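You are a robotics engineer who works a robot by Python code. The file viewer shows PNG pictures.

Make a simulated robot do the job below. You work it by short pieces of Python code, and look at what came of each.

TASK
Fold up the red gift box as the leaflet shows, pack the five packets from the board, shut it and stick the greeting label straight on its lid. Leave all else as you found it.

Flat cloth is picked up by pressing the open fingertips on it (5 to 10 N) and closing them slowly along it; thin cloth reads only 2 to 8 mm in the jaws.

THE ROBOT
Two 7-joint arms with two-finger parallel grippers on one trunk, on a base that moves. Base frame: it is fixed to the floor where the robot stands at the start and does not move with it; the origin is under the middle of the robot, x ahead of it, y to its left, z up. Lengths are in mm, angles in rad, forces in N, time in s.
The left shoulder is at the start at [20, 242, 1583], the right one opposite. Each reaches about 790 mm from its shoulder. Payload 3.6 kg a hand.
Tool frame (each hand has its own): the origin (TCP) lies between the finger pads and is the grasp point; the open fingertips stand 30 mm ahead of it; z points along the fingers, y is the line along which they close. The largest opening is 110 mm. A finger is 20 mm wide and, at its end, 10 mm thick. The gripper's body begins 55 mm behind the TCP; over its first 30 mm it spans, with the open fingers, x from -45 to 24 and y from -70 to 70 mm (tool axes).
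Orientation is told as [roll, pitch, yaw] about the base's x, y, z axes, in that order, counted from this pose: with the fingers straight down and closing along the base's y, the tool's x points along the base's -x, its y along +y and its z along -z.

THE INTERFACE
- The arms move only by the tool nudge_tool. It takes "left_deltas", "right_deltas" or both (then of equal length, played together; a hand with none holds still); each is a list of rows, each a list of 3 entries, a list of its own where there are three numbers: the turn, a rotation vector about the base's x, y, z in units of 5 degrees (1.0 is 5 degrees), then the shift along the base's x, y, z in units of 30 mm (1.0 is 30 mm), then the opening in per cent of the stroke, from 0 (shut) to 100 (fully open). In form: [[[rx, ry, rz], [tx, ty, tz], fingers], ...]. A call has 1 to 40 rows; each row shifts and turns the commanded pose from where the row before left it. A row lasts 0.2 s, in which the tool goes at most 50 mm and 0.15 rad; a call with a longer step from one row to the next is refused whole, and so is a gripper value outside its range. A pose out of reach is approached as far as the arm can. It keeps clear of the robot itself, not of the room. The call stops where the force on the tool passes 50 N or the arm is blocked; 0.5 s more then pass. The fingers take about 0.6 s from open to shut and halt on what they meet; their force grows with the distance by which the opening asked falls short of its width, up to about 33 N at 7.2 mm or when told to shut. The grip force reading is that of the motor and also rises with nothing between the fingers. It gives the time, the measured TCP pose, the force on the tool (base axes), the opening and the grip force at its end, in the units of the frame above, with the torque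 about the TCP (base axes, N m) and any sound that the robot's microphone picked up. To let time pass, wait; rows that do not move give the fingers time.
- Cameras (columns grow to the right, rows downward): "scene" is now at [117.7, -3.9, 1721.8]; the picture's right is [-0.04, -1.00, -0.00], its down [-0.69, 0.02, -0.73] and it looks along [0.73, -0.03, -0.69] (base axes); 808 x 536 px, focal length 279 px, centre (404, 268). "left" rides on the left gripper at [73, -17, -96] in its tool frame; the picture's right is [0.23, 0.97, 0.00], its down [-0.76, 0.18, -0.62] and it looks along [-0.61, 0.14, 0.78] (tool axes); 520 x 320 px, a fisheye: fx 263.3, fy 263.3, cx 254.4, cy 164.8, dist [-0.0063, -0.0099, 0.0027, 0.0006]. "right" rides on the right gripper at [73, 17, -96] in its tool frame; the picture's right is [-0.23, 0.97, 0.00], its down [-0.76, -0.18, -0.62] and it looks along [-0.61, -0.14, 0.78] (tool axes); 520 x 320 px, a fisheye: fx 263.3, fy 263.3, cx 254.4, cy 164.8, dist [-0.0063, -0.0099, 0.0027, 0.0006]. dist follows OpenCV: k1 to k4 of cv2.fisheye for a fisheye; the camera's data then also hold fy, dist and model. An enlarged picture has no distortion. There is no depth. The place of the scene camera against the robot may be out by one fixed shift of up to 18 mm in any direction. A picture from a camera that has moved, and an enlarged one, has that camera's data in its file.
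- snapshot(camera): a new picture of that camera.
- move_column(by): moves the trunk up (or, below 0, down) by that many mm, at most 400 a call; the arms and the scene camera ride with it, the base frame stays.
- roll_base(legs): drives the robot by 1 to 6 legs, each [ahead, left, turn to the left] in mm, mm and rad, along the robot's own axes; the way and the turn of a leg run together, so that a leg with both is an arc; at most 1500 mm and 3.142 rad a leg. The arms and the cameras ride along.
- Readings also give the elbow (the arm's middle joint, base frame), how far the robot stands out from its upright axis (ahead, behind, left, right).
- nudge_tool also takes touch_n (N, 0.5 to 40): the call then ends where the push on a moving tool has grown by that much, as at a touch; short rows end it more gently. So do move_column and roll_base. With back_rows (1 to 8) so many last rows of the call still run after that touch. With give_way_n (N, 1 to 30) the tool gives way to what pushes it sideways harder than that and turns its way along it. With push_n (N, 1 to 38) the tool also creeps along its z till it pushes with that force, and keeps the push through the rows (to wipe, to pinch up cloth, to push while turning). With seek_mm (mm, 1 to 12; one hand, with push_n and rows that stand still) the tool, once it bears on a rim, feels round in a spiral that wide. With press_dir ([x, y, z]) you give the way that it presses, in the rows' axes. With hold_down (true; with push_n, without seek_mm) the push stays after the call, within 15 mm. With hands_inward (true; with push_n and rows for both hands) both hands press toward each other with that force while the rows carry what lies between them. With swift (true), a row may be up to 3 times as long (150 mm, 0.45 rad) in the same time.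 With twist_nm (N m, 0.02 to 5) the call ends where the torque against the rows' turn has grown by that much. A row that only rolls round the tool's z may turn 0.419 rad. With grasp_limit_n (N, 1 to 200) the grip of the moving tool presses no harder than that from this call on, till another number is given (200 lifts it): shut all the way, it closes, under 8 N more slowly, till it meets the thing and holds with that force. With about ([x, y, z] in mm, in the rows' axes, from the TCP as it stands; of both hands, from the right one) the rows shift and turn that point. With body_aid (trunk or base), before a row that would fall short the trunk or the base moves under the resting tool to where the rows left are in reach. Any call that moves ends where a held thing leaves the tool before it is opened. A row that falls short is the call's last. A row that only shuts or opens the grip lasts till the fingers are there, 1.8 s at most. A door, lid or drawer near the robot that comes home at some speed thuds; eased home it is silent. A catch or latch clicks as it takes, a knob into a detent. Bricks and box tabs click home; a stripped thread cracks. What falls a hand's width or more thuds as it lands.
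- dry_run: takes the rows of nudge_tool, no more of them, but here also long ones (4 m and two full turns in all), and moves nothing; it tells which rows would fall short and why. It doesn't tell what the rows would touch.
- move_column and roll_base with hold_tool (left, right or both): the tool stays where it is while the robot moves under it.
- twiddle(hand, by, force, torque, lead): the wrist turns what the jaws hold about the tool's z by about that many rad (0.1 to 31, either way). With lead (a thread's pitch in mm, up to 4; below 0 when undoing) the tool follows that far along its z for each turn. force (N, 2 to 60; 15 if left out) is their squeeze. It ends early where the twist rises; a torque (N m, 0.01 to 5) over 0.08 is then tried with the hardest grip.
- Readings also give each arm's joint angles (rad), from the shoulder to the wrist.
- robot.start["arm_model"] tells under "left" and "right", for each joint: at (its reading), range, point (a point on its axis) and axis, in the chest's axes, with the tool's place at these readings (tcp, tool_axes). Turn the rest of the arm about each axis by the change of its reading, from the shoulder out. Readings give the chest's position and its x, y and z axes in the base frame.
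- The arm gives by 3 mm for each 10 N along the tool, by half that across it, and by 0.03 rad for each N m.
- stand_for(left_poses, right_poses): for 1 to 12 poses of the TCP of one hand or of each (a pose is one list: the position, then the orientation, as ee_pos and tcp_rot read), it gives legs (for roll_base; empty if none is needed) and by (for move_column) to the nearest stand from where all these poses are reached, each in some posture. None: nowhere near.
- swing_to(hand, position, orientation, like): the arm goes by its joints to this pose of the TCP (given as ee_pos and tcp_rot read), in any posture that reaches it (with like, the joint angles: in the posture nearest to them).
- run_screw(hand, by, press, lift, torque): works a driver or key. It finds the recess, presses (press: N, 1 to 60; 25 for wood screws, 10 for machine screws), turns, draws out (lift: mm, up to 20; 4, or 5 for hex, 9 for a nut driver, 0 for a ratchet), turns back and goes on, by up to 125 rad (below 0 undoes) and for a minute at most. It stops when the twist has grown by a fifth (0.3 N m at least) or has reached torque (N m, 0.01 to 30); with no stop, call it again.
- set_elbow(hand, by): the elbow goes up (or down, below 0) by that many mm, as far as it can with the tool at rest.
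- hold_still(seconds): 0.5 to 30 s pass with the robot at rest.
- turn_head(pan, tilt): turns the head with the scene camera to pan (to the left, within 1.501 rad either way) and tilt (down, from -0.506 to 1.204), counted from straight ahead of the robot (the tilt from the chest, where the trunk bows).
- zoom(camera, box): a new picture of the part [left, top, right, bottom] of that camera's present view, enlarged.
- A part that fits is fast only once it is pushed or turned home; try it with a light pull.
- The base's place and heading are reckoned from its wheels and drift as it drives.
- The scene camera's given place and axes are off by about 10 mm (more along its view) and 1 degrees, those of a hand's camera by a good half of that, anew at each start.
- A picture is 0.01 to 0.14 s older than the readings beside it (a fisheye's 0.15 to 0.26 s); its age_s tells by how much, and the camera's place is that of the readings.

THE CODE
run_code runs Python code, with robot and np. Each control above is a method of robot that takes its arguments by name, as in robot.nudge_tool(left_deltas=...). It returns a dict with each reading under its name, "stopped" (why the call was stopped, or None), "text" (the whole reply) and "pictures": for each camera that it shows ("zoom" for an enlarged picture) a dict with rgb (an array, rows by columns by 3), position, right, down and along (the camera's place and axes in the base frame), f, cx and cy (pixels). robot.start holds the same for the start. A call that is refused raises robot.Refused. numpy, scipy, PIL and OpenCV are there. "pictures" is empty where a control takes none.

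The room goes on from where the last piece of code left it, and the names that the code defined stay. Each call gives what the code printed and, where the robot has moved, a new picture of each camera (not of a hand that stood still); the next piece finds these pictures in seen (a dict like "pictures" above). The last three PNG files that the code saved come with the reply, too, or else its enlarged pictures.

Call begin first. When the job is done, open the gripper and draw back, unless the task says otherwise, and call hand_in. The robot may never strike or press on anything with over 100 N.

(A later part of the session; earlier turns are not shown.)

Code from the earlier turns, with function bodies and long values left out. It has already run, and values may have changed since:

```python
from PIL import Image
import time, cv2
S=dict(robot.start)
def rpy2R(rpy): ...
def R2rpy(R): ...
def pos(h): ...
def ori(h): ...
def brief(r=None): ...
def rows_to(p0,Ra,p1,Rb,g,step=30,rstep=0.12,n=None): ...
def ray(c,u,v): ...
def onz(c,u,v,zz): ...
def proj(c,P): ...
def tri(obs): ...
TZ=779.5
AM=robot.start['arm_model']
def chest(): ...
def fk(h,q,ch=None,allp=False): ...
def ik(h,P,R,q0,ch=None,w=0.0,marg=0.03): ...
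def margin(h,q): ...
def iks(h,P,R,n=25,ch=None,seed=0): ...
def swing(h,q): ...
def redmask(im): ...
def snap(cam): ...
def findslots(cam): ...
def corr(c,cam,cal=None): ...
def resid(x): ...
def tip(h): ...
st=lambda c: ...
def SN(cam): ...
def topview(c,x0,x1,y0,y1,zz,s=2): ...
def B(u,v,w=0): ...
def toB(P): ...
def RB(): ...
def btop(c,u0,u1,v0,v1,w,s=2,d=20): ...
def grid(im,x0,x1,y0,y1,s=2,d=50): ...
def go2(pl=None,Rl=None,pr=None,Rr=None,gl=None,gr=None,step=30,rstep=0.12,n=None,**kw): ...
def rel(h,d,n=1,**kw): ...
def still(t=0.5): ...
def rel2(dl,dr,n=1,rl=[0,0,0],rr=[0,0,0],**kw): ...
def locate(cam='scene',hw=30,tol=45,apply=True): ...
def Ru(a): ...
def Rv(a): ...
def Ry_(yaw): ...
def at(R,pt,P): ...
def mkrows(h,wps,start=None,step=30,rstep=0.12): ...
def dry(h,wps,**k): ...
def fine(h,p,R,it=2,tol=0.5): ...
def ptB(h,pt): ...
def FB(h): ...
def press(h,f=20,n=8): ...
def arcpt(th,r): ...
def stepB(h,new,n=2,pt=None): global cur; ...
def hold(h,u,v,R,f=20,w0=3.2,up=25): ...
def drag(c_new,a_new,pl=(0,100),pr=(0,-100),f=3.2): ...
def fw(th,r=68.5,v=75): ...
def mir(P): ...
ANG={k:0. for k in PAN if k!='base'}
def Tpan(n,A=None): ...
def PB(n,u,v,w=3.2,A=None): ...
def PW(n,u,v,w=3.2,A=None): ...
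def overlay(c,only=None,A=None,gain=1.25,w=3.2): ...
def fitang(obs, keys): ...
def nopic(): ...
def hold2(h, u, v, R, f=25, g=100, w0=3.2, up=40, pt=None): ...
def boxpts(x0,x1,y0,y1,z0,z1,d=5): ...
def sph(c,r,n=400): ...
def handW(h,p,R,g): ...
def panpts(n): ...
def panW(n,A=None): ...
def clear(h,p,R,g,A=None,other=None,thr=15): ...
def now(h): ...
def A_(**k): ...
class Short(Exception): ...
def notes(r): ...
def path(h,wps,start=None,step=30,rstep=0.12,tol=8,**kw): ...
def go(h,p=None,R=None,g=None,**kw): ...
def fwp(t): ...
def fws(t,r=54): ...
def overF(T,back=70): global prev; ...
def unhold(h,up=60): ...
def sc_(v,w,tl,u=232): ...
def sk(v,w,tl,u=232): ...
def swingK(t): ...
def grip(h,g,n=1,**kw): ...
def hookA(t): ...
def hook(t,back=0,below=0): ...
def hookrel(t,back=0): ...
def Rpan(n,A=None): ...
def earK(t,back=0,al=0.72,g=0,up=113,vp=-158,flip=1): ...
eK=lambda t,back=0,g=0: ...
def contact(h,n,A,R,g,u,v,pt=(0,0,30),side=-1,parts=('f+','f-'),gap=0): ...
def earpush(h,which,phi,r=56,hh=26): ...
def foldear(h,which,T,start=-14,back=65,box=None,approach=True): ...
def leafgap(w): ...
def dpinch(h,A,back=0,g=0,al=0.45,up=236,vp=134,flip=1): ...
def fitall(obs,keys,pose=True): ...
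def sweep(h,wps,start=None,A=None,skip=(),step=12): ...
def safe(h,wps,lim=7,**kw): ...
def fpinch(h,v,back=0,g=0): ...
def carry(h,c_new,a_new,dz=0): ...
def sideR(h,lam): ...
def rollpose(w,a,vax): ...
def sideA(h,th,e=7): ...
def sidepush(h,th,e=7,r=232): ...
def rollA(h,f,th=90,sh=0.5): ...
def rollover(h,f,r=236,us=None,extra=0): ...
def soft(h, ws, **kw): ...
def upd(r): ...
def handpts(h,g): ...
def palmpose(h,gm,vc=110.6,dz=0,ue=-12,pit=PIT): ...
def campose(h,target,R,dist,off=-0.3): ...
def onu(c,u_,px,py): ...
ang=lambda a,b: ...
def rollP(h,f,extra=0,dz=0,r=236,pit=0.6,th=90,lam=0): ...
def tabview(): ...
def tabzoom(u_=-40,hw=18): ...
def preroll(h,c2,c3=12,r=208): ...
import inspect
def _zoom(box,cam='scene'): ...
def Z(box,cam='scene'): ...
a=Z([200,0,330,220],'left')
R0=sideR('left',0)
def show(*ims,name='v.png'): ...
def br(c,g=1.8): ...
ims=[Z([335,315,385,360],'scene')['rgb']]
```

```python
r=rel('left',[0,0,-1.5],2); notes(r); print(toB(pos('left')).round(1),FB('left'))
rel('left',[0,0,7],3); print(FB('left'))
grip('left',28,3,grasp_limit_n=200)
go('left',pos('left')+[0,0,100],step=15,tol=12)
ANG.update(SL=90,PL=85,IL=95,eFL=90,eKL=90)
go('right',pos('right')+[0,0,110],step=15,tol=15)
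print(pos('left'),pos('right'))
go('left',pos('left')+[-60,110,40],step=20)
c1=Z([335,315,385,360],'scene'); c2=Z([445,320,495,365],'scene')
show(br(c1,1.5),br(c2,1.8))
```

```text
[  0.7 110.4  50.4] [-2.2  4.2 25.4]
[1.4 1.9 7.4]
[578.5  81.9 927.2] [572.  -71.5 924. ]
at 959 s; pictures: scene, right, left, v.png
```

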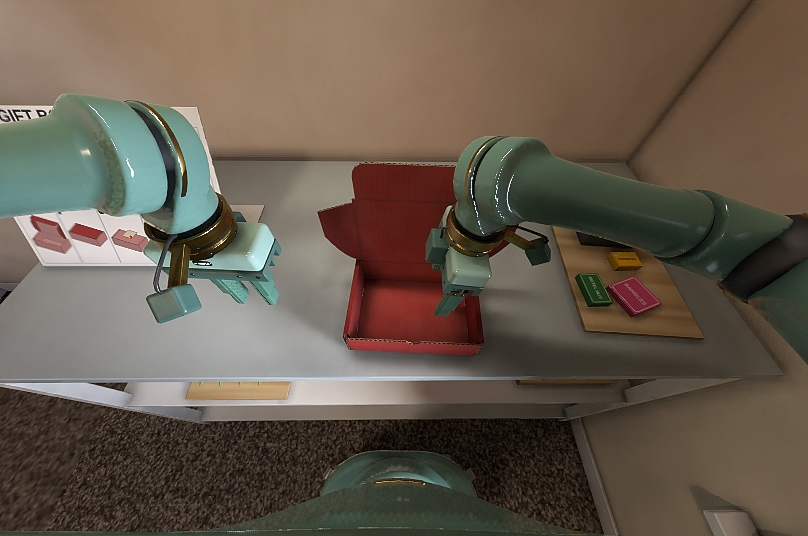

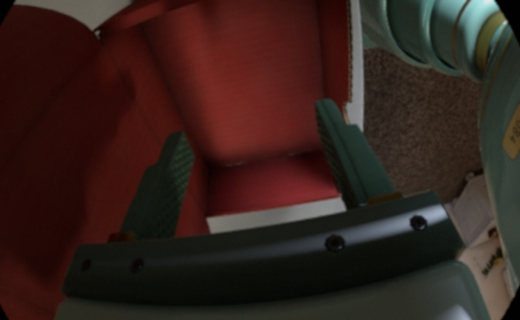

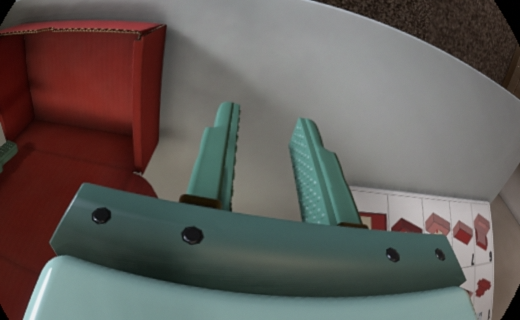

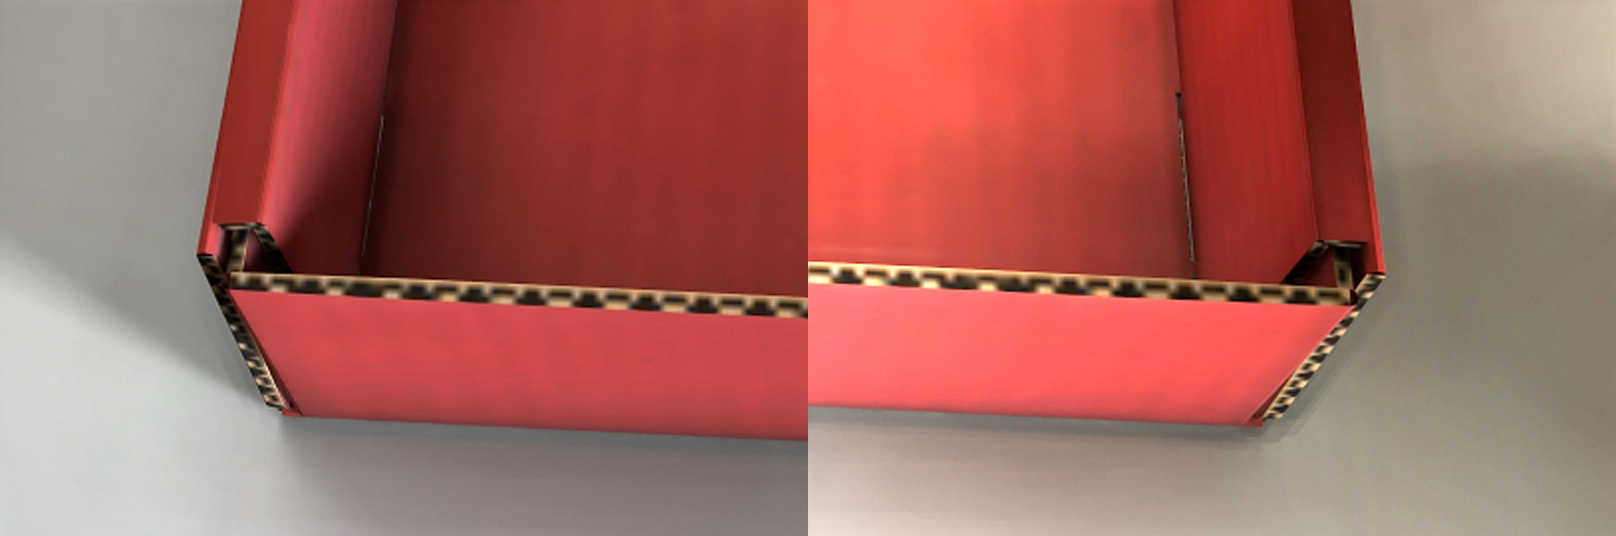

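```python
print(S['right_joint angles'],S['left_joint angles'])
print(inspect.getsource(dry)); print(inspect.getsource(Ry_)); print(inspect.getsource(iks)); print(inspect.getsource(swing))
safe('right',[(pos('right')+[-40,-40,40],ori('right'),66),(np.array([470,-250,960.]),Ry_(0.6),66)])
go('left',np.array([430,260,900.]),Ry_(0),step=20)
a=Z([520,155,720,345],'scene')
show(br(a,1.3))
```

```text
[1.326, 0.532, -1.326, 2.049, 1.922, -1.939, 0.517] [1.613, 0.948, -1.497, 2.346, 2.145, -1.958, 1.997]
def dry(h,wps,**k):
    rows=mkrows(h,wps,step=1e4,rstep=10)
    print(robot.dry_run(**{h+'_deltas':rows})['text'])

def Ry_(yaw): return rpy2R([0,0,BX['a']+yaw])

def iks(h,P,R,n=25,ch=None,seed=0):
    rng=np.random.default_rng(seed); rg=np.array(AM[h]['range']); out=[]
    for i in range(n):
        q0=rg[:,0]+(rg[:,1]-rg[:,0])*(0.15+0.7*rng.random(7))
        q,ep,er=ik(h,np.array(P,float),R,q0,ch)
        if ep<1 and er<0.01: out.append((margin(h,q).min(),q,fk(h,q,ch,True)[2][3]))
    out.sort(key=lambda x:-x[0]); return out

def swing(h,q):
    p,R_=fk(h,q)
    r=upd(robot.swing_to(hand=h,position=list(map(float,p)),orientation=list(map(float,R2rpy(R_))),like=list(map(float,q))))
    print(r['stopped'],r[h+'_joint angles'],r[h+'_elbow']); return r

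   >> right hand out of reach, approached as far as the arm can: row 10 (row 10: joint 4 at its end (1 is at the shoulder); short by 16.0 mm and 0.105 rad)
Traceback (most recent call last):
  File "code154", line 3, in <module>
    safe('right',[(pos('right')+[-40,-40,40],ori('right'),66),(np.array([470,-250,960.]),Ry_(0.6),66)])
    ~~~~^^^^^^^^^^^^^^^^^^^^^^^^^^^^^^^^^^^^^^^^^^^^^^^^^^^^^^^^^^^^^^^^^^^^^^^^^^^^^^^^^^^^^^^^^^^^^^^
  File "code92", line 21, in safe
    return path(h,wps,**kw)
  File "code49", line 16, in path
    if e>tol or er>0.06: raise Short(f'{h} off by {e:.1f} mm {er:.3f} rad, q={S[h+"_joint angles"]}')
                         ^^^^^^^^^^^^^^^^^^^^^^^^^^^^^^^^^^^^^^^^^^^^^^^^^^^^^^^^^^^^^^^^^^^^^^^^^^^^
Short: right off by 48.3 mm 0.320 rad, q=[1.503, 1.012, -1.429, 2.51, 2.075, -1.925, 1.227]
at 962 s; pictures: scene, right
```

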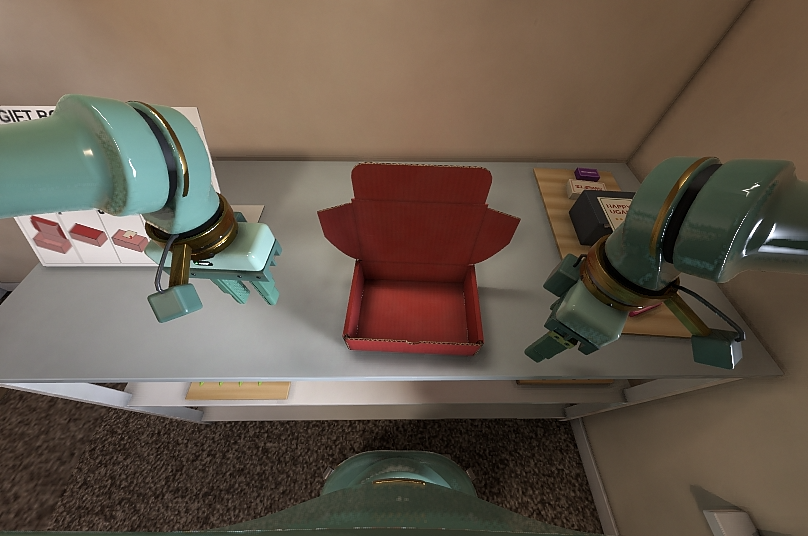

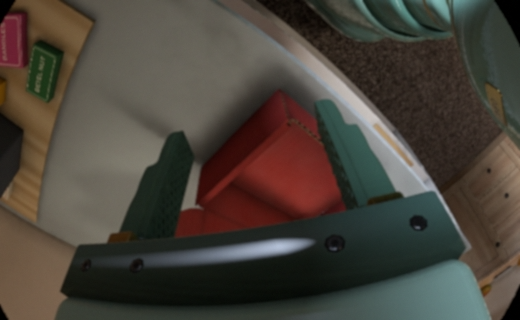

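```python
print({k:(np.round(v,2).tolist() if not isinstance(v,(str,dict,type(None))) else '') for k,v in S.items() if k not in('text','pictures')})
r=upd(robot.move_column(by=150)); print(r['stopped'],pos('left'),pos('right'))
go('right',np.array([560,-330,1010.]),Ry_(0.3),g=100,step=25)
print(S['right_joint angles'],S['right_elbow'])
```

```text
{'stopped': '', 'clock': 961.5, 'left_ee_pos': [518.6, 191.6, 966.9], 'left_tcp_rot': [0.0, 0.0, 0.0], 'left_force': [0.0, 0.3, 0.0], 'left_moment': [-0.07, 0.02, 0.0], 'left_opening': 31.0, 'left_grip_force': 0.0, 'left_joint angles': [1.61, 0.95, -1.5, 2.35, 2.15, -1.96, 2.0], 'left_elbow': [428.7, 466.1, 1150.5], 'right_ee_pos': [491.0, -206.5, 958.3], 'right_tcp_rot': [0.03, -0.05, 0.92], 'right_force': [-0.3, -0.4, -0.6], 'right_moment': [0.0, -0.01, -0.01], 'right_opening': 72.5, 'right_grip_force': 0.0, 'right_joint angles': [1.5, 1.01, -1.43, 2.51, 2.08, -1.92, 1.23], 'right_elbow': [446.9, -502.6, 1132.9], 'trunk travel left (down, up)': [-289.0, 474.0], 'robot x, y, heading': [166.2, -21.2, 0.04], 'stands out': [418.0, 321.0, 541.0, 556.0], 'chest position': [222.5, -19.9, 1175.2], 'chest axes': [[0.99, 0.04, -0.16], [-0.04, 1.0, 0.0], [0.16, 0.01, 0.99]], 'head pan, tilt': [0.0, 0.95], 'arm_model': '', "left joints allow a turn about the tool's z of": [5.58, -1.05], "right joints allow a turn about the tool's z of": [1.92, -4.71], 'right hand out of reach, approached as far as the arm can': '', 'stopped in row 6 (left hand)': '', 'stopped in row 3 (left hand)': '', 'left_mean force': [-0.06, -0.08, -0.12], 'right_mean force': [-0.14, -0.21, 1.19], 'stopped in row 7 (left hand)': '', 'stopped in row 7 (right hand)': '', 'stopped in row 5 (right hand)': '', 'right_still pressing with': 15, 'stopped in row 9 (left hand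)': '', 'stops so far': '', 'stopped in row 8 (right hand)': '', 'stopped in row 6 (right hand)': '', 'left hand out of reach, approached as far as the arm can': '', 'left_still pressing with': 26, 'stopped in row 5 (left hand)': '', 'stopped in row 10 (right hand)': '', 'stopped in row 3 (right hand)': '', 'stopped in row 8 (left hand)': '', 'stopped in row 4 (left hand)': '', 'heard': ''}
None [ 519.6  192.6 1116.9] [ 492.7 -205.7 1110.1]
[1.325, 1.171, -1.63, 2.004, 1.789, -1.571, 1.066] [364.9, -534.0, 1281.2]
at 966 s; pictures: scene, right, left
```

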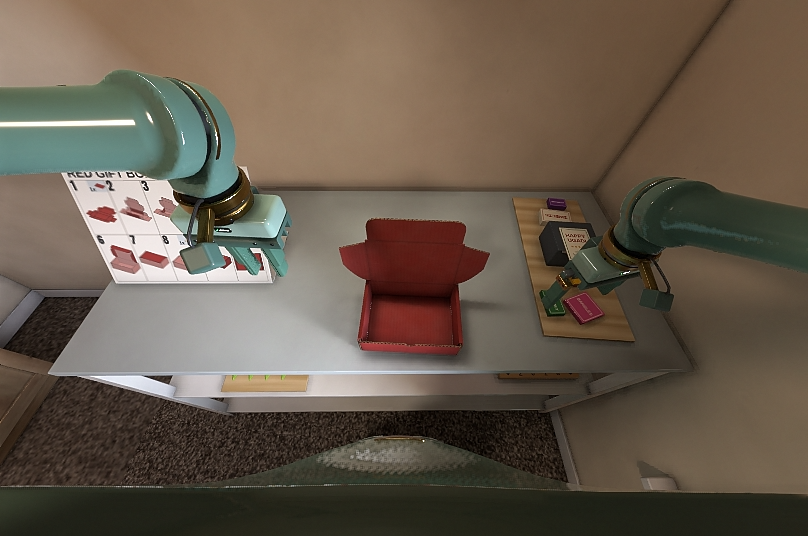

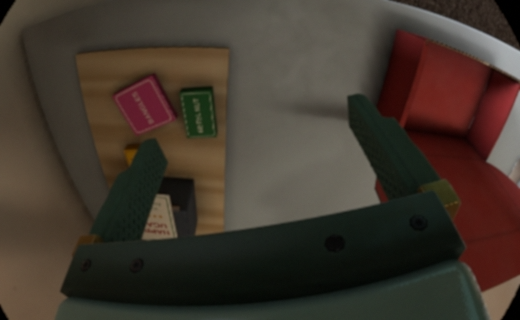

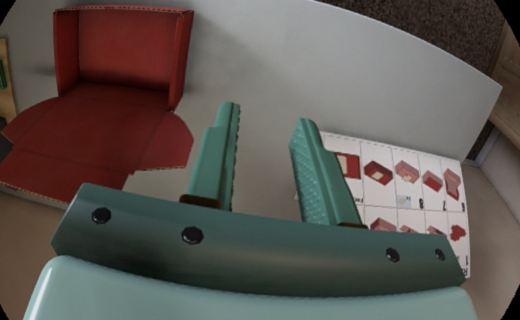

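```python
P1=Z([90,50,250,210],'right')
go('right',np.array([720,-400,980.]),Ry_(0.0),g=100,step=25); still(0.5)
print(S['right_joint angles'],S['right_elbow'])
P2=SN('right')
show(br(P1,1.5),br(P2,1.5))
```

```text
[1.319, 0.801, -1.567, 1.068, 1.932, -1.527, 0.759] [449.4, -453.5, 1252.6]
at 968 s; pictures: scene, right, v.png
```

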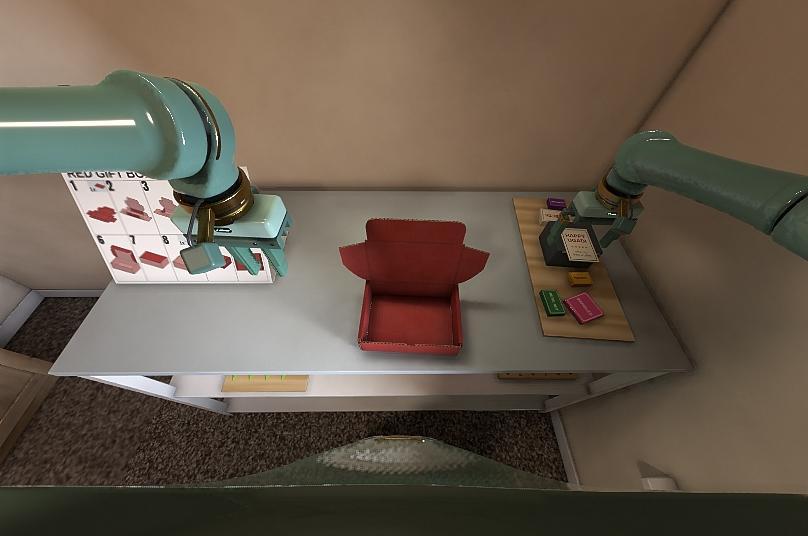

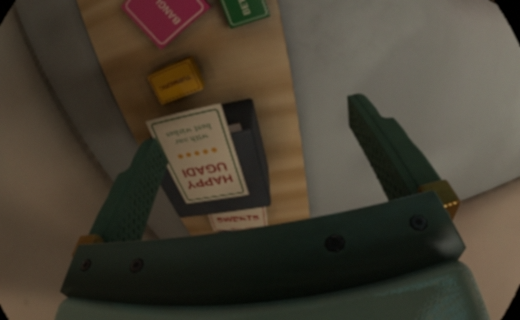

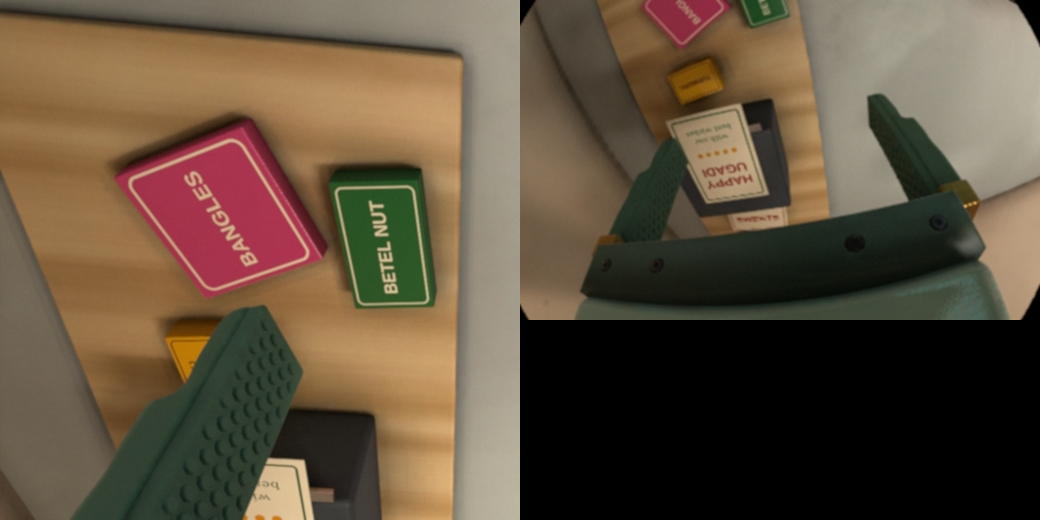

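```python
P2=Z([120,40,300,240],'right')
SC1=Z([530,260,620,335],'scene')
go('right',np.array([610,-430,950.]),Ry_(0.0),g=100,step=25); still(0.5)
print(S['right_joint angles'],S['right_elbow'])
P3=Z([150,10,350,210],'right')
show(br(P2,1.4),br(P3,1.4),br(SC1,1.3))
```

```text
[1.194, 1.145, -1.592, 1.56, 1.778, -1.367, 0.873] [361.1, -527.9, 1259.3]
at 970 s; pictures: scene, right, v.png
```

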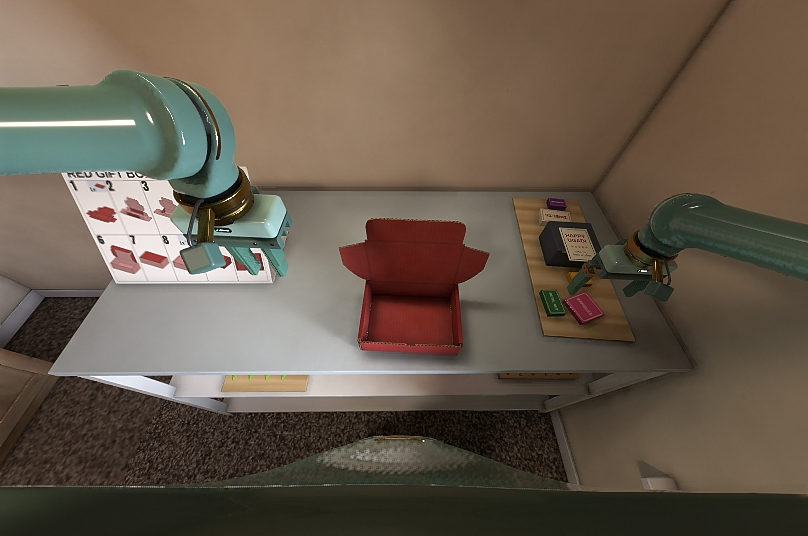

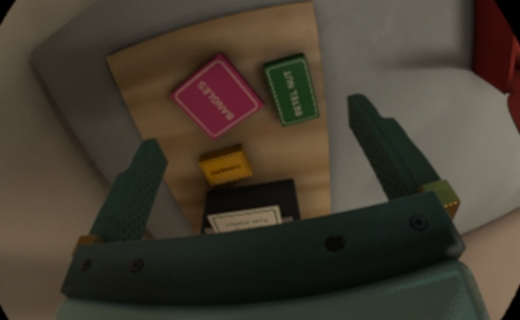

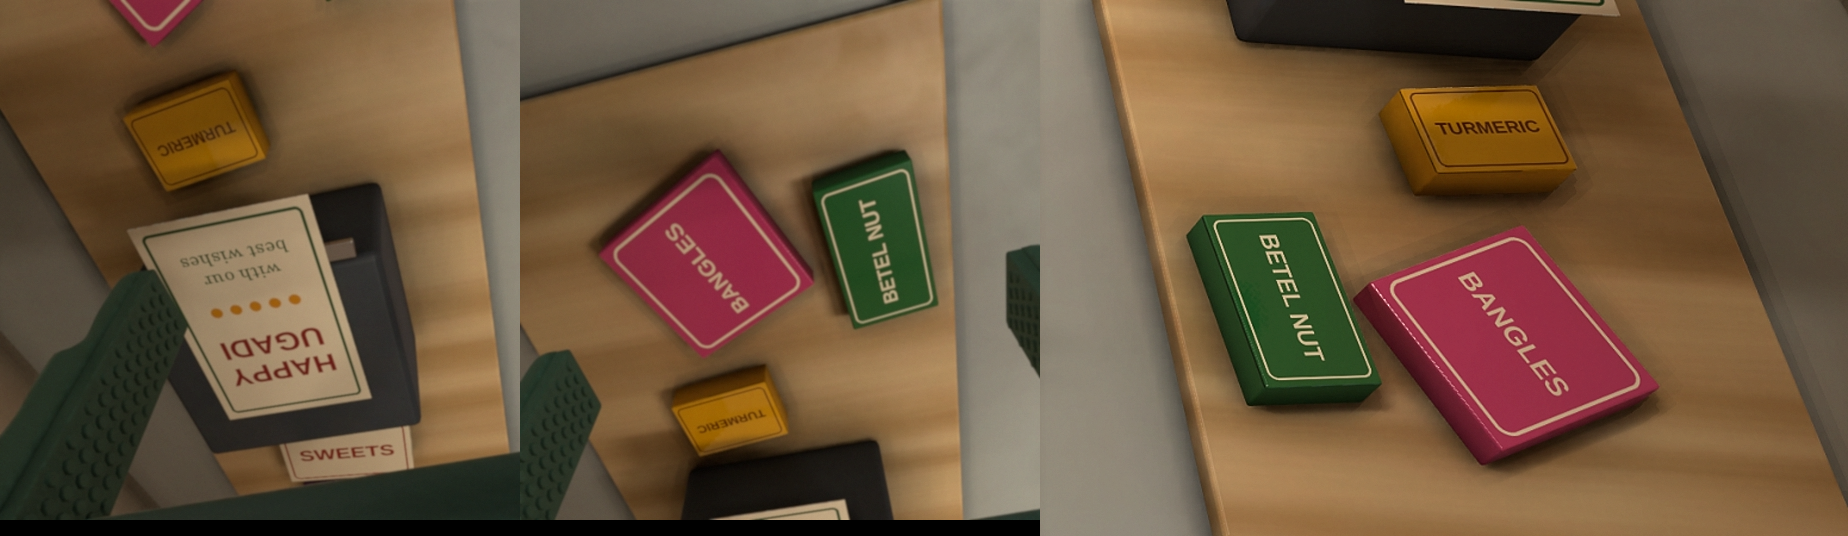

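```python
def tri2(obs):
    A=np.zeros((3,3)); b=np.zeros(3); rs=[]
    for c,p in obs:
        o,d=ray(c,*p); M=np.eye(3)-np.outer(d,d); A+=M; b+=M@o; rs.append((o,d))
    X=np.linalg.solve(A,b); return X,[round(float(np.linalg.norm(np.cross(X-o,d))),1) for o,d in rs]
D={'bangles':[[(P1,(117,180)),(P3,(79,252)),(SC1,(619,386))],[(P1,(245,127)),(P3,(193,157)),(SC1,(463,451))],[(P1,(326,255)),(P3,(294,282)),(SC1,(331,281))],[(P1,(209,297)),(P3,(185,358)),(SC1,(483,226))]],
'betel':[[(P1,(331,182)),(P3,(294,194)),(SC1,(341,385))],[(P1,(421,180)),(P3,(389,163)),(SC1,(219,390))],[(P1,(436,305)),(P3,(418,305)),(SC1,(160,214))],[(P1,(356,308)),(P3,(335,329)),(SC1,(273,212))]],
'turmeric':[[(P2,(125,120)),(P3,(153,410)),(SC1,(537,169))],[(P2,(226,82)),(P3,(250,390)),(SC1,(394,173))],[(P2,(257,160)),(P3,(269,432)),(SC1,(361,88))],[(P2,(164,192)),(P3,(179,456)),(SC1,(497,86))]]}
PK={}
def rect(X):
    X=np.array(X); c=X.mean(0); e1=((X[1]-X[0])+(X[2]-X[3]))/2; e2=((X[3]-X[0])+(X[2]-X[1]))/2
    yaw=(np.arctan2(e2[1],e2[0])*np.linalg.norm(e2)+(np.arctan2(e1[1],e1[0])-np.pi/2)*np.linalg.norm(e1))/(np.linalg.norm(e1)+np.linalg.norm(e2))
    return dict(c=c,lx=float(np.linalg.norm(e2[:2])),ly=float(np.linalg.norm(e1[:2])),yaw=float(yaw))
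for n,L in D.items():
    X=[]
    for o in L:
        x,e=tri2(o); X.append(x); print(n,x.round(1),e)
    PK[n]=rect(X); print(PK[n])
print('board corner',tri2([(P1,(462,57)),(P3,(421,-2))]))
print('bottom', onz(SC1,208,404,TZ+8), onz(SC1,442,465,TZ+8), onz(SC1,377,194,TZ+8))
```

```text
bangles [ 617.3 -515.4  805.8] [2.0, 1.3, 0.7]
bangles [ 591.2 -454.   802.2] [2.4, 1.3, 1.1]
bangles [ 653.3 -425.   805.1] [2.6, 1.4, 1.4]
bangles [ 679.5 -487.3  807.2] [2.0, 1.3, 0.9]
{'c': array([ 635.31557302, -470.44924576,  805.05793471]), 'lx': 68.41388242936803, 'ly': 67.15350358183808, 'yaw': 0.41584904605390755}
betel [ 613.6 -417.4  804.8] [1.7, 1.1, 1.2]
betel [ 611.8 -376.3  800.2] [1.9, 1.3, 1.3]
betel [ 679.2 -370.   804.7] [1.8, 1.0, 0.9]
betel [ 681.3 -411.2  807.2] [1.2, 0.7, 0.5]
{'c': array([ 646.49014755, -393.71878956,  804.22268263]), 'lx': 67.80662490536876, 'ly': 41.220160028975904, 'yaw': 0.07573320988699782}
turmeric [ 704.6 -514.6  810.7] [0.3, 1.0, 1.2]
turmeric [ 700.2 -460.8  812.9] [2.2, 2.9, 3.0]
turmeric [ 736.9 -460.3  809.9] [3.1, 2.1, 1.1]
turmeric [ 741.5 -513.   809.8] [0.9, 0.5, 0.5]
{'c': array([ 720.79917531, -487.18508404,  810.83381773]), 'lx': 36.8262180348987, 'ly': 53.46201015584987, 'yaw': 0.062085869251195754}
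board corner (array([ 561.26013938, -356.47156859,  780.84838875]), [0.3, 0.3])
bottom [ 611.69616749 -379.18441543  787.5       ] [ 592.29645958 -456.3409469   787.5       ] [ 703.67896357 -466.64100271  787.5       ]
at 970 s; pictures: none, as the robot has not moved
```

```python
Rf=rpy2R([0,-0.25,0]); print(Rf[:,2])
dry('right',[(np.array([820,-430,1020.]),Rf,100)])
go('right',np.array([720,-420,1020.]),Rf,g=100,step=25)
go('right',np.array([820,-420,1020.]),Rf,g=100,step=25); still(0.5)
print(S['right_joint angles'],S['right_elbow'])
P4=SN('right'); SC2=Z([525,190,595,235],'scene')
show(br(P4,1.4),br(SC2,1.3))
```

```text
[ 0.24740396  0.         -0.96891242]
every row is in reach
[1.374, 0.593, -1.426, 0.595, 1.826, -1.356, 0.421] [487.4, -401.3, 1257.6]
at 974 s; pictures: scene, right, v.png
```

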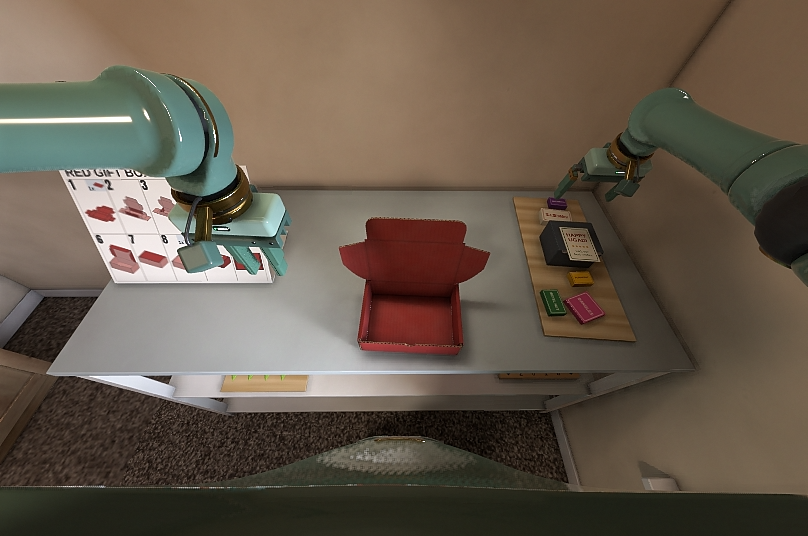

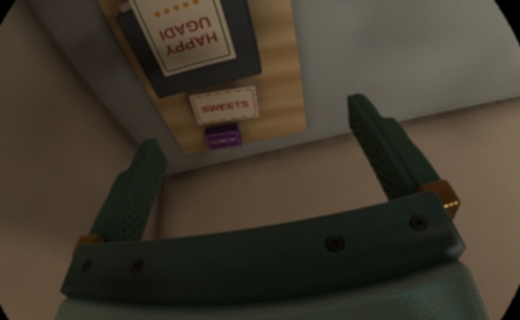

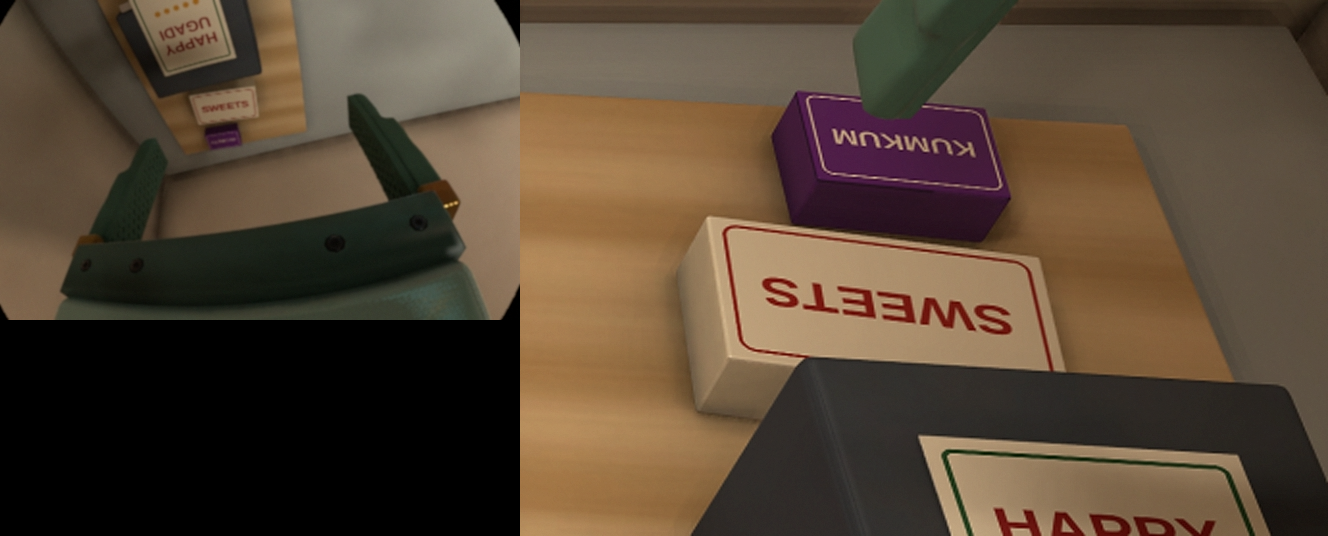

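```python
P4=Z([170,60,290,170],'right')
P4b=Z([100,0,290,120],'right')
go('right',np.array([840,-290,1010.]),Rf,g=100,step=25); still(0.5)
print(S['right_joint angles'],S['right_elbow'])
c=SN('right'); q=proj(c,np.array([985,-450,810.])); print(q)
P5=Z([q[0]-60,q[1]-60,q[0]+60,q[1]+60],'right')
SC2=Z([525,190,595,235],'scene')
show(br(P4,1.4),br(P5,1.4),br(SC2,1.3))
```

```text
[1.381, 0.36, -1.494, 0.572, 1.761, -1.333, 0.649] [508.4, -333.9, 1252.2]
[163.81242742 134.45627157]
at 976 s; pictures: scene, right, v.png
```

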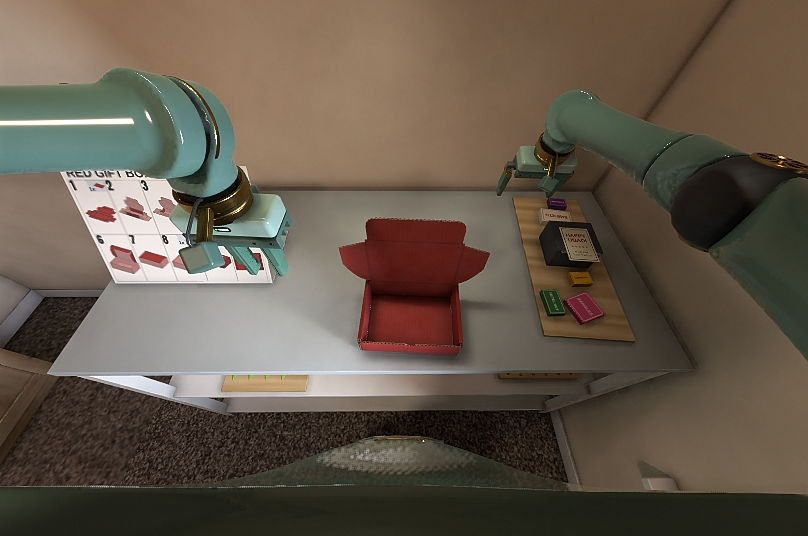

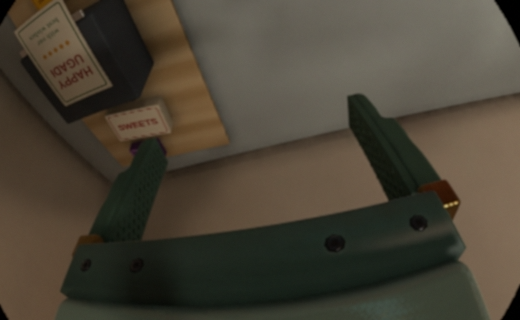

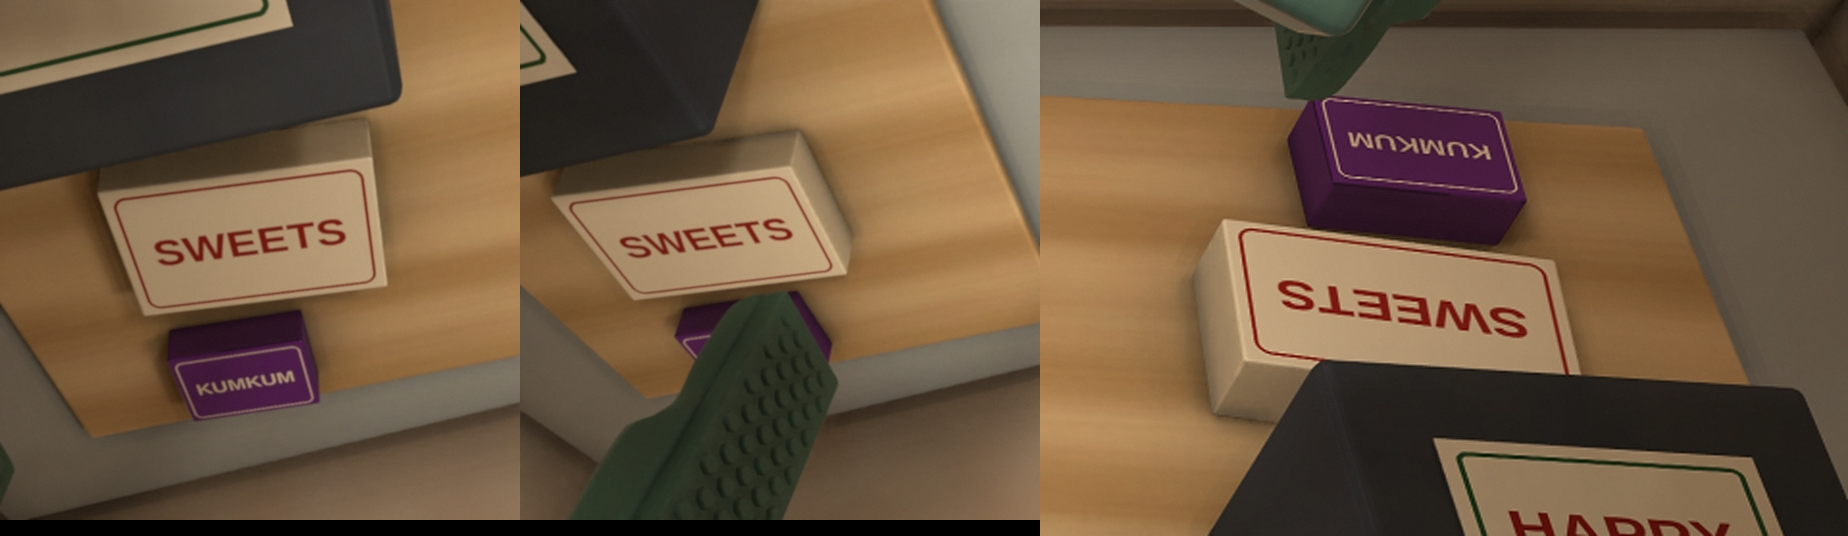

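```python
D={'sweets':[[(P4,(97,193)),(P5,(31,197))],[(P4,(372,157)),(P5,(276,167)),(SC2,(204,362))],[(P4,(387,286)),(P5,(327,274)),(SC2,(185,220))],[(P4,(144,315)),(P5,(114,299)),(SC2,(514,261))]],
'kumkum':[[(P4,(167,361)),(SC2,(486,202))],[(P4,(308,341)),(SC2,(290,182))],[(P4,(320,402)),(SC2,(272,95))],[(P4,(191,420)),(SC2,(462,112))]]}
for n,L in D.items():
    X=[]
    for o in L:
        x,e=tri2(o); X.append(x); print(n,x.round(1),e)
    PK[n]=rect(X); print(PK[n])
print('sweets bottom near-left',tri2([(P4,(369,120)),(P5,(281,131)),(SC2,(176,415))]))
print('board far right',tri2([(P4,(91,437)),(P5,(125,398)),(SC2,(602,128))]))
print('stand far-left top',tri2([(P4,(400,102)),(P5,(192,135)),(SC2,(283,361)),(P2,(421,422))]))
print('label far-left',tri2([(P4,(292,26)),(P5,(56,72)),(SC2,(394,438)),(P2,(371,399))]))
print('label far-right',tri2([(SC2,(711,458)),(P2,(230,419))]))
c=seen['right']; c=corr(c,'right')
P5b=Z([0,0,170,140],'right'); SC3=Z([535,215,610,270],'scene')
show(br(P4b,1.4),br(P5b,1.4),br(SC3,1.5))
```

```text
sweets [ 918.7 -520.3  809.7] [0.3, 0.3]
sweets [ 929.3 -430.3  810.6] [0.6, 1.7, 1.6]
sweets [ 982.2 -437.   813.1] [0.4, 1.4, 1.3]
sweets [ 972.3 -526.4  811.6] [0.6, 1.0, 1.3]
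{'c': array([ 950.62961173, -478.50266529,  811.26454325]), 'lx': 53.60423446466215, 'ly': 90.29818736716986, 'yaw': -0.1161321600733468}
kumkum [ 996.1 -526.7  812.1] [0.0, 0.0]
kumkum [ 999.1 -471.6  813.9] [0.2, 0.2]
kumkum [1036.7 -476.7  812.2] [0.4, 0.4]
kumkum [1032.5 -530.4  812.1] [0.8, 0.8]
{'c': array([1016.10126976, -501.36706929,  812.59229459]), 'lx': 37.25782644397846, 'ly': 54.54622653173767, 'yaw': -0.08814107140116846}
sweets bottom near-left (array([ 927.13703472, -429.85115917,  792.83840709]), [0.2, 1.4, 1.5])
board far right (array([1054.60530984, -587.60490871,  789.56912672]), [1.0, 0.8, 1.5])
stand far-left top (array([ 876.0530708 , -414.58363913,  864.77001229]), [0.3, 1.0, 1.2, 1.2])
label far-left (array([ 849.28277941, -434.78362757,  866.86333785]), [0.5, 0.4, 0.2, 0.4])
label far-right (array([ 846.877853  , -510.63826259,  867.04811545]), [0.1, 0.1])
at 976 s; pictures: v.png
```

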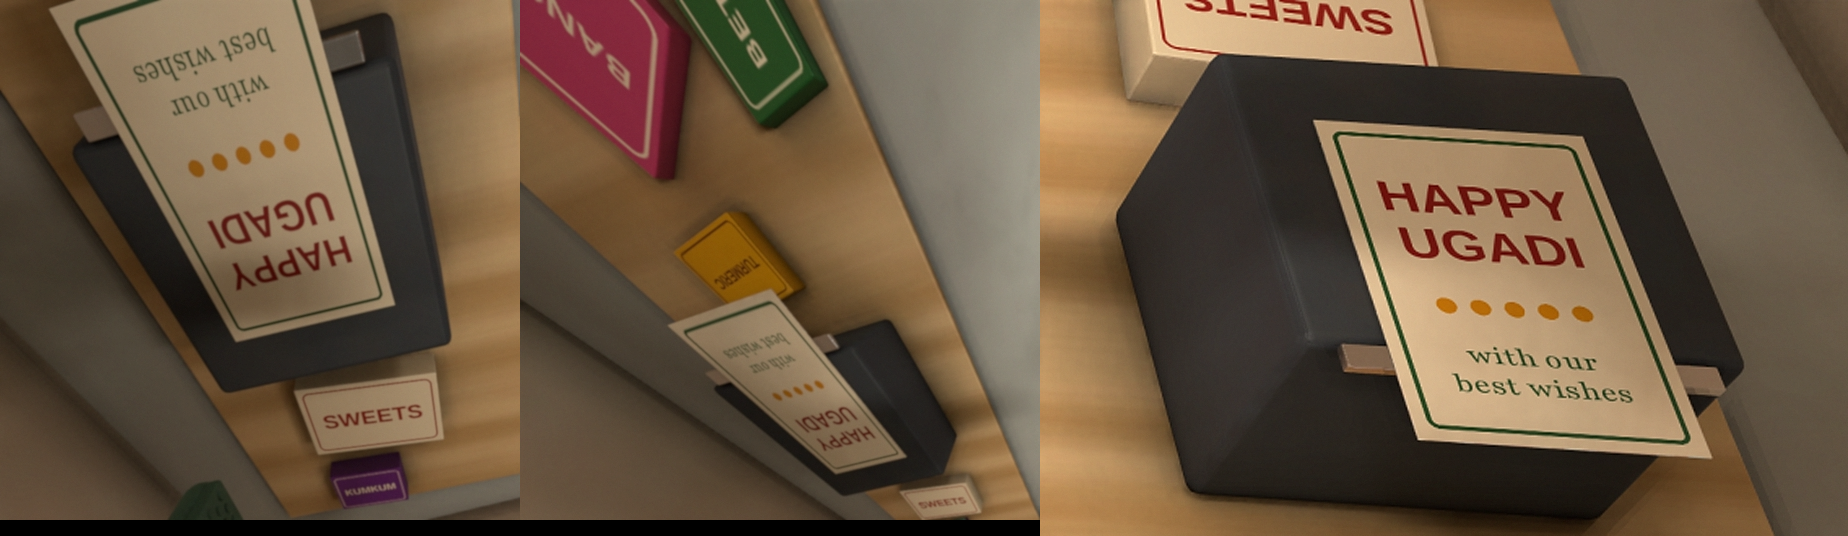

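```python
LB={'nl':tri2([(P2,(308,195)),(P5b,(253,289)),(SC3,(378,440))]),'nr':tri2([(P2,(128,229)),(P5b,(148,324)),(SC3,(672,458)),(P4b,(51,8))]),
'fl':tri2([(P2,(371,399)),(P5b,(387,455)),(SC3,(274,121)),(P4b,(396,305))]),'fr':tri2([(P2,(230,419)),(P5b,(316,473)),(SC3,(543,137)),(P4b,(236,341))])}
for k,v in LB.items(): print(k,v[0].round(1),v[1])
print(rect([LB[k][0] for k in ['nr','nl','fl','fr']]))
for k,o in {'st nl':[(SC3,(268,340)),(P4b,(391,62))],'st nr':[(SC3,(703,365)),(P4b,(74,152))],'st fr':[(SC3,(583,78)),(P4b,(225,392)),(P5b,(322,495))],'plate':[(SC3,(308,367)),(P4b,(357,31))],'st bottom nl':[(SC3,(150,490)),(P4b,(388,15)),(P5b,(369,321))]}.items():
    x,e=tri2(o); print(k,x.round(1),e)
def pose6(p,R): return [float(x) for x in p]+[float(x) for x in R2rpy(R)]
for pit in [0,-0.2,-0.35,-0.5]:
    Rs=[rpy2R([0,pit,-0.1])]*2
    ps=[pose6([950,-478,815],Rs[0]),pose6([1016,-501,815],Rs[0]),pose6([1000,-490,950],Rs[0])]
    print(pit,robot.stand_for(right_poses=ps)['text'])
print(AM['right']['range'])
```

```text
nl [ 735.6 -431.9  865.4] [0.2, 0.4, 0.2]
nr [ 733.1 -507.7  866.1] [0.4, 0.3, 0.4, 0.3]
fl [ 849.  -434.3  866.5] [1.0, 1.5, 0.8, 0.3]
fr [ 847.6 -511.2  865.8] [0.2, 0.6, 0.7, 0.4]
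{'c': array([ 791.34463918, -471.26482133,  865.96555682]), 'lx': 113.97326712463742, 'ly': 76.31047434171904, 'yaw': -0.025863154544402366}
st nl [ 769.4 -412.8  864.2] [0.2, 0.2]
st nr [ 765.9 -527.7  865.9] [0.3, 0.3]
st fr [ 872.3 -531.1  864.9] [1.0, 0.3, 0.7]
plate [ 759.7 -420.8  865. ] [0.1, 0.1]
st bottom nl [ 769.5 -412.5  793. ] [0.3, 0.4, 0.3]
0 legs: [[0.0, -375.0, 0.0], [0.0, 0.0, 1.047]]
by: -300.0
-0.2 legs: [[0.0, -300.0, 0.0], [0.0, 0.0, 0.524]]
by: -400.0
-0.35 legs: [[0.0, -300.0, 0.0], [0.0, 0.0, 0.524]]
by: -400.0
-0.5 legs: [[0.0, -300.0, 0.0], [0.0, 0.0, 0.524]]
by: -400.0
[[-1.15192, 2.96706], [-0.40143, 2.56563], [-2.56563, 2.56563], [0.03491, 2.51327], [-2.86234, 2.86234], [-2.86234, 2.86234], [-3.00197, 3.00197]]
at 976 s; pictures: scene
```

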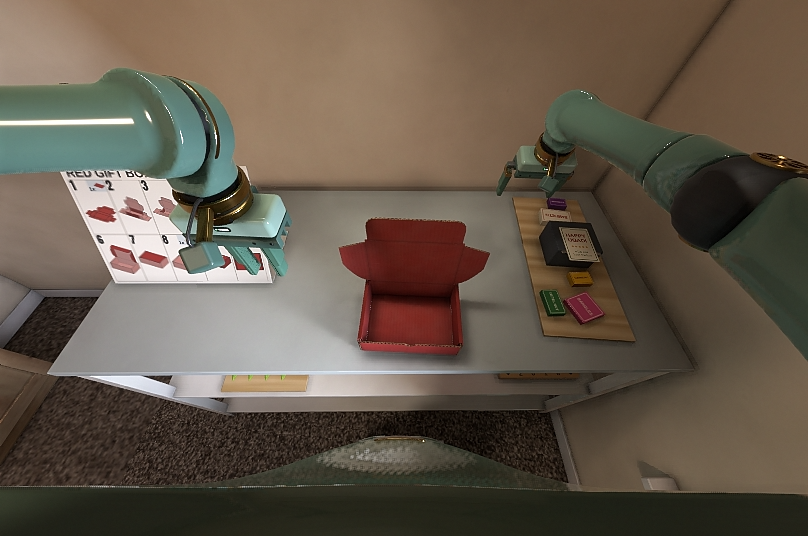

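```python
print(S['chest position'],S['chest axes'],S['stands out'])
print(np.round(AM['right']['point'],1))
go('right',np.array([660,-330,1050.]),Ry_(0),g=100,step=25)
path('left',[(np.array([520,230,1050.]),rpy2R([0,0,-1.2]),30),(np.array([520,260,1000.]),rpy2R([0,0,-2.4]),100)])
still(0.5); print(S['left_joint angles'])
```

```text
[186.3, -21.4, 1324.7] [[0.9978, 0.0388, -0.0528], [-0.0389, 0.9992, 0.0], [0.0528, 0.002, 0.9986]] [692.0, 321.0, 534.0, 383.0]
[[ 1.950e+01 -1.736e+02  3.000e-01]
 [ 1.950e+01 -2.416e+02  3.000e-01]
 [ 3.340e+01 -2.310e+02 -9.170e+01]
 [ 9.360e+01 -2.146e+02 -3.030e+02]
 [ 1.858e+02 -2.378e+02 -3.203e+02]
 [ 3.719e+02 -2.938e+02 -2.962e+02]
 [ 3.720e+02 -2.938e+02 -3.512e+02]]
[1.203, 1.052, -1.539, 2.084, 1.724, -1.663, -0.883]
at 983 s; pictures: scene, right, left
```

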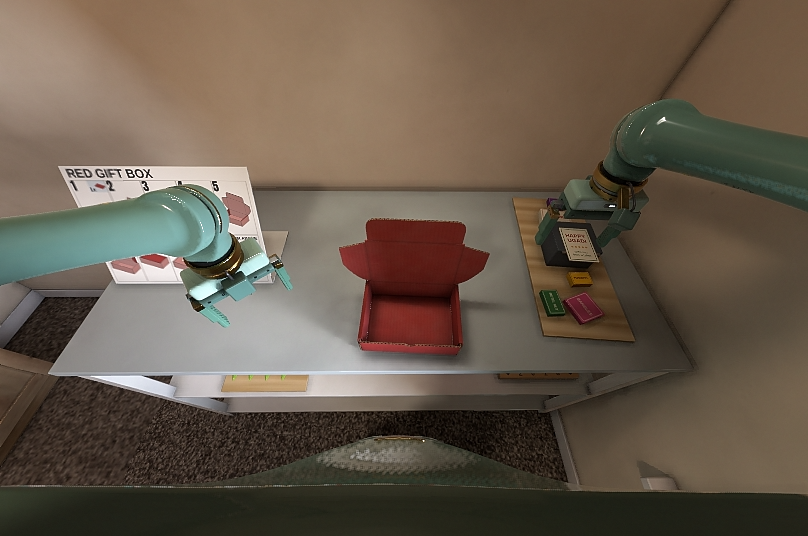

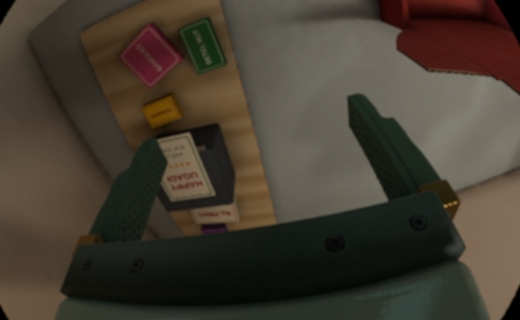

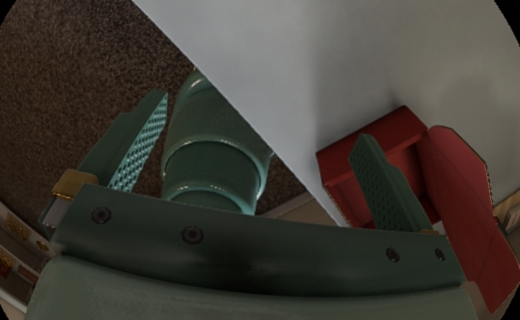

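```python
Rq=rpy2R([0,-0.45,-2.0])
print(Rq[:,2])
dry('left',[(np.array([400,400,980.]),Rq,100)])
try:
    go('left',np.array([400,400,980.]),Rq,step=25)
except Short as e: print(e)
still(0.5); c=SN('left')
im=br(c,1.5)
bx,by,_=S['robot x, y, heading']
for zz,rr,col in [(0,220,(255,255,0)),(0,280,(0,255,255)),(250,220,(255,255,0)),(780,170,(255,0,255))]:
    for t in np.linspace(0,2*np.pi,60):
        q=proj(c,np.array([bx+rr*np.cos(t),by+rr*np.sin(t),zz])); cv2.circle(im,(int(q[0]),int(q[1])),1,col,-1)
show(cv2.resize(im,None,fx=2,fy=2))
```

```text
[-0.18100953 -0.39551304 -0.9004471 ]
every row is in reach
at 986 s; pictures: scene, left, v.png
```

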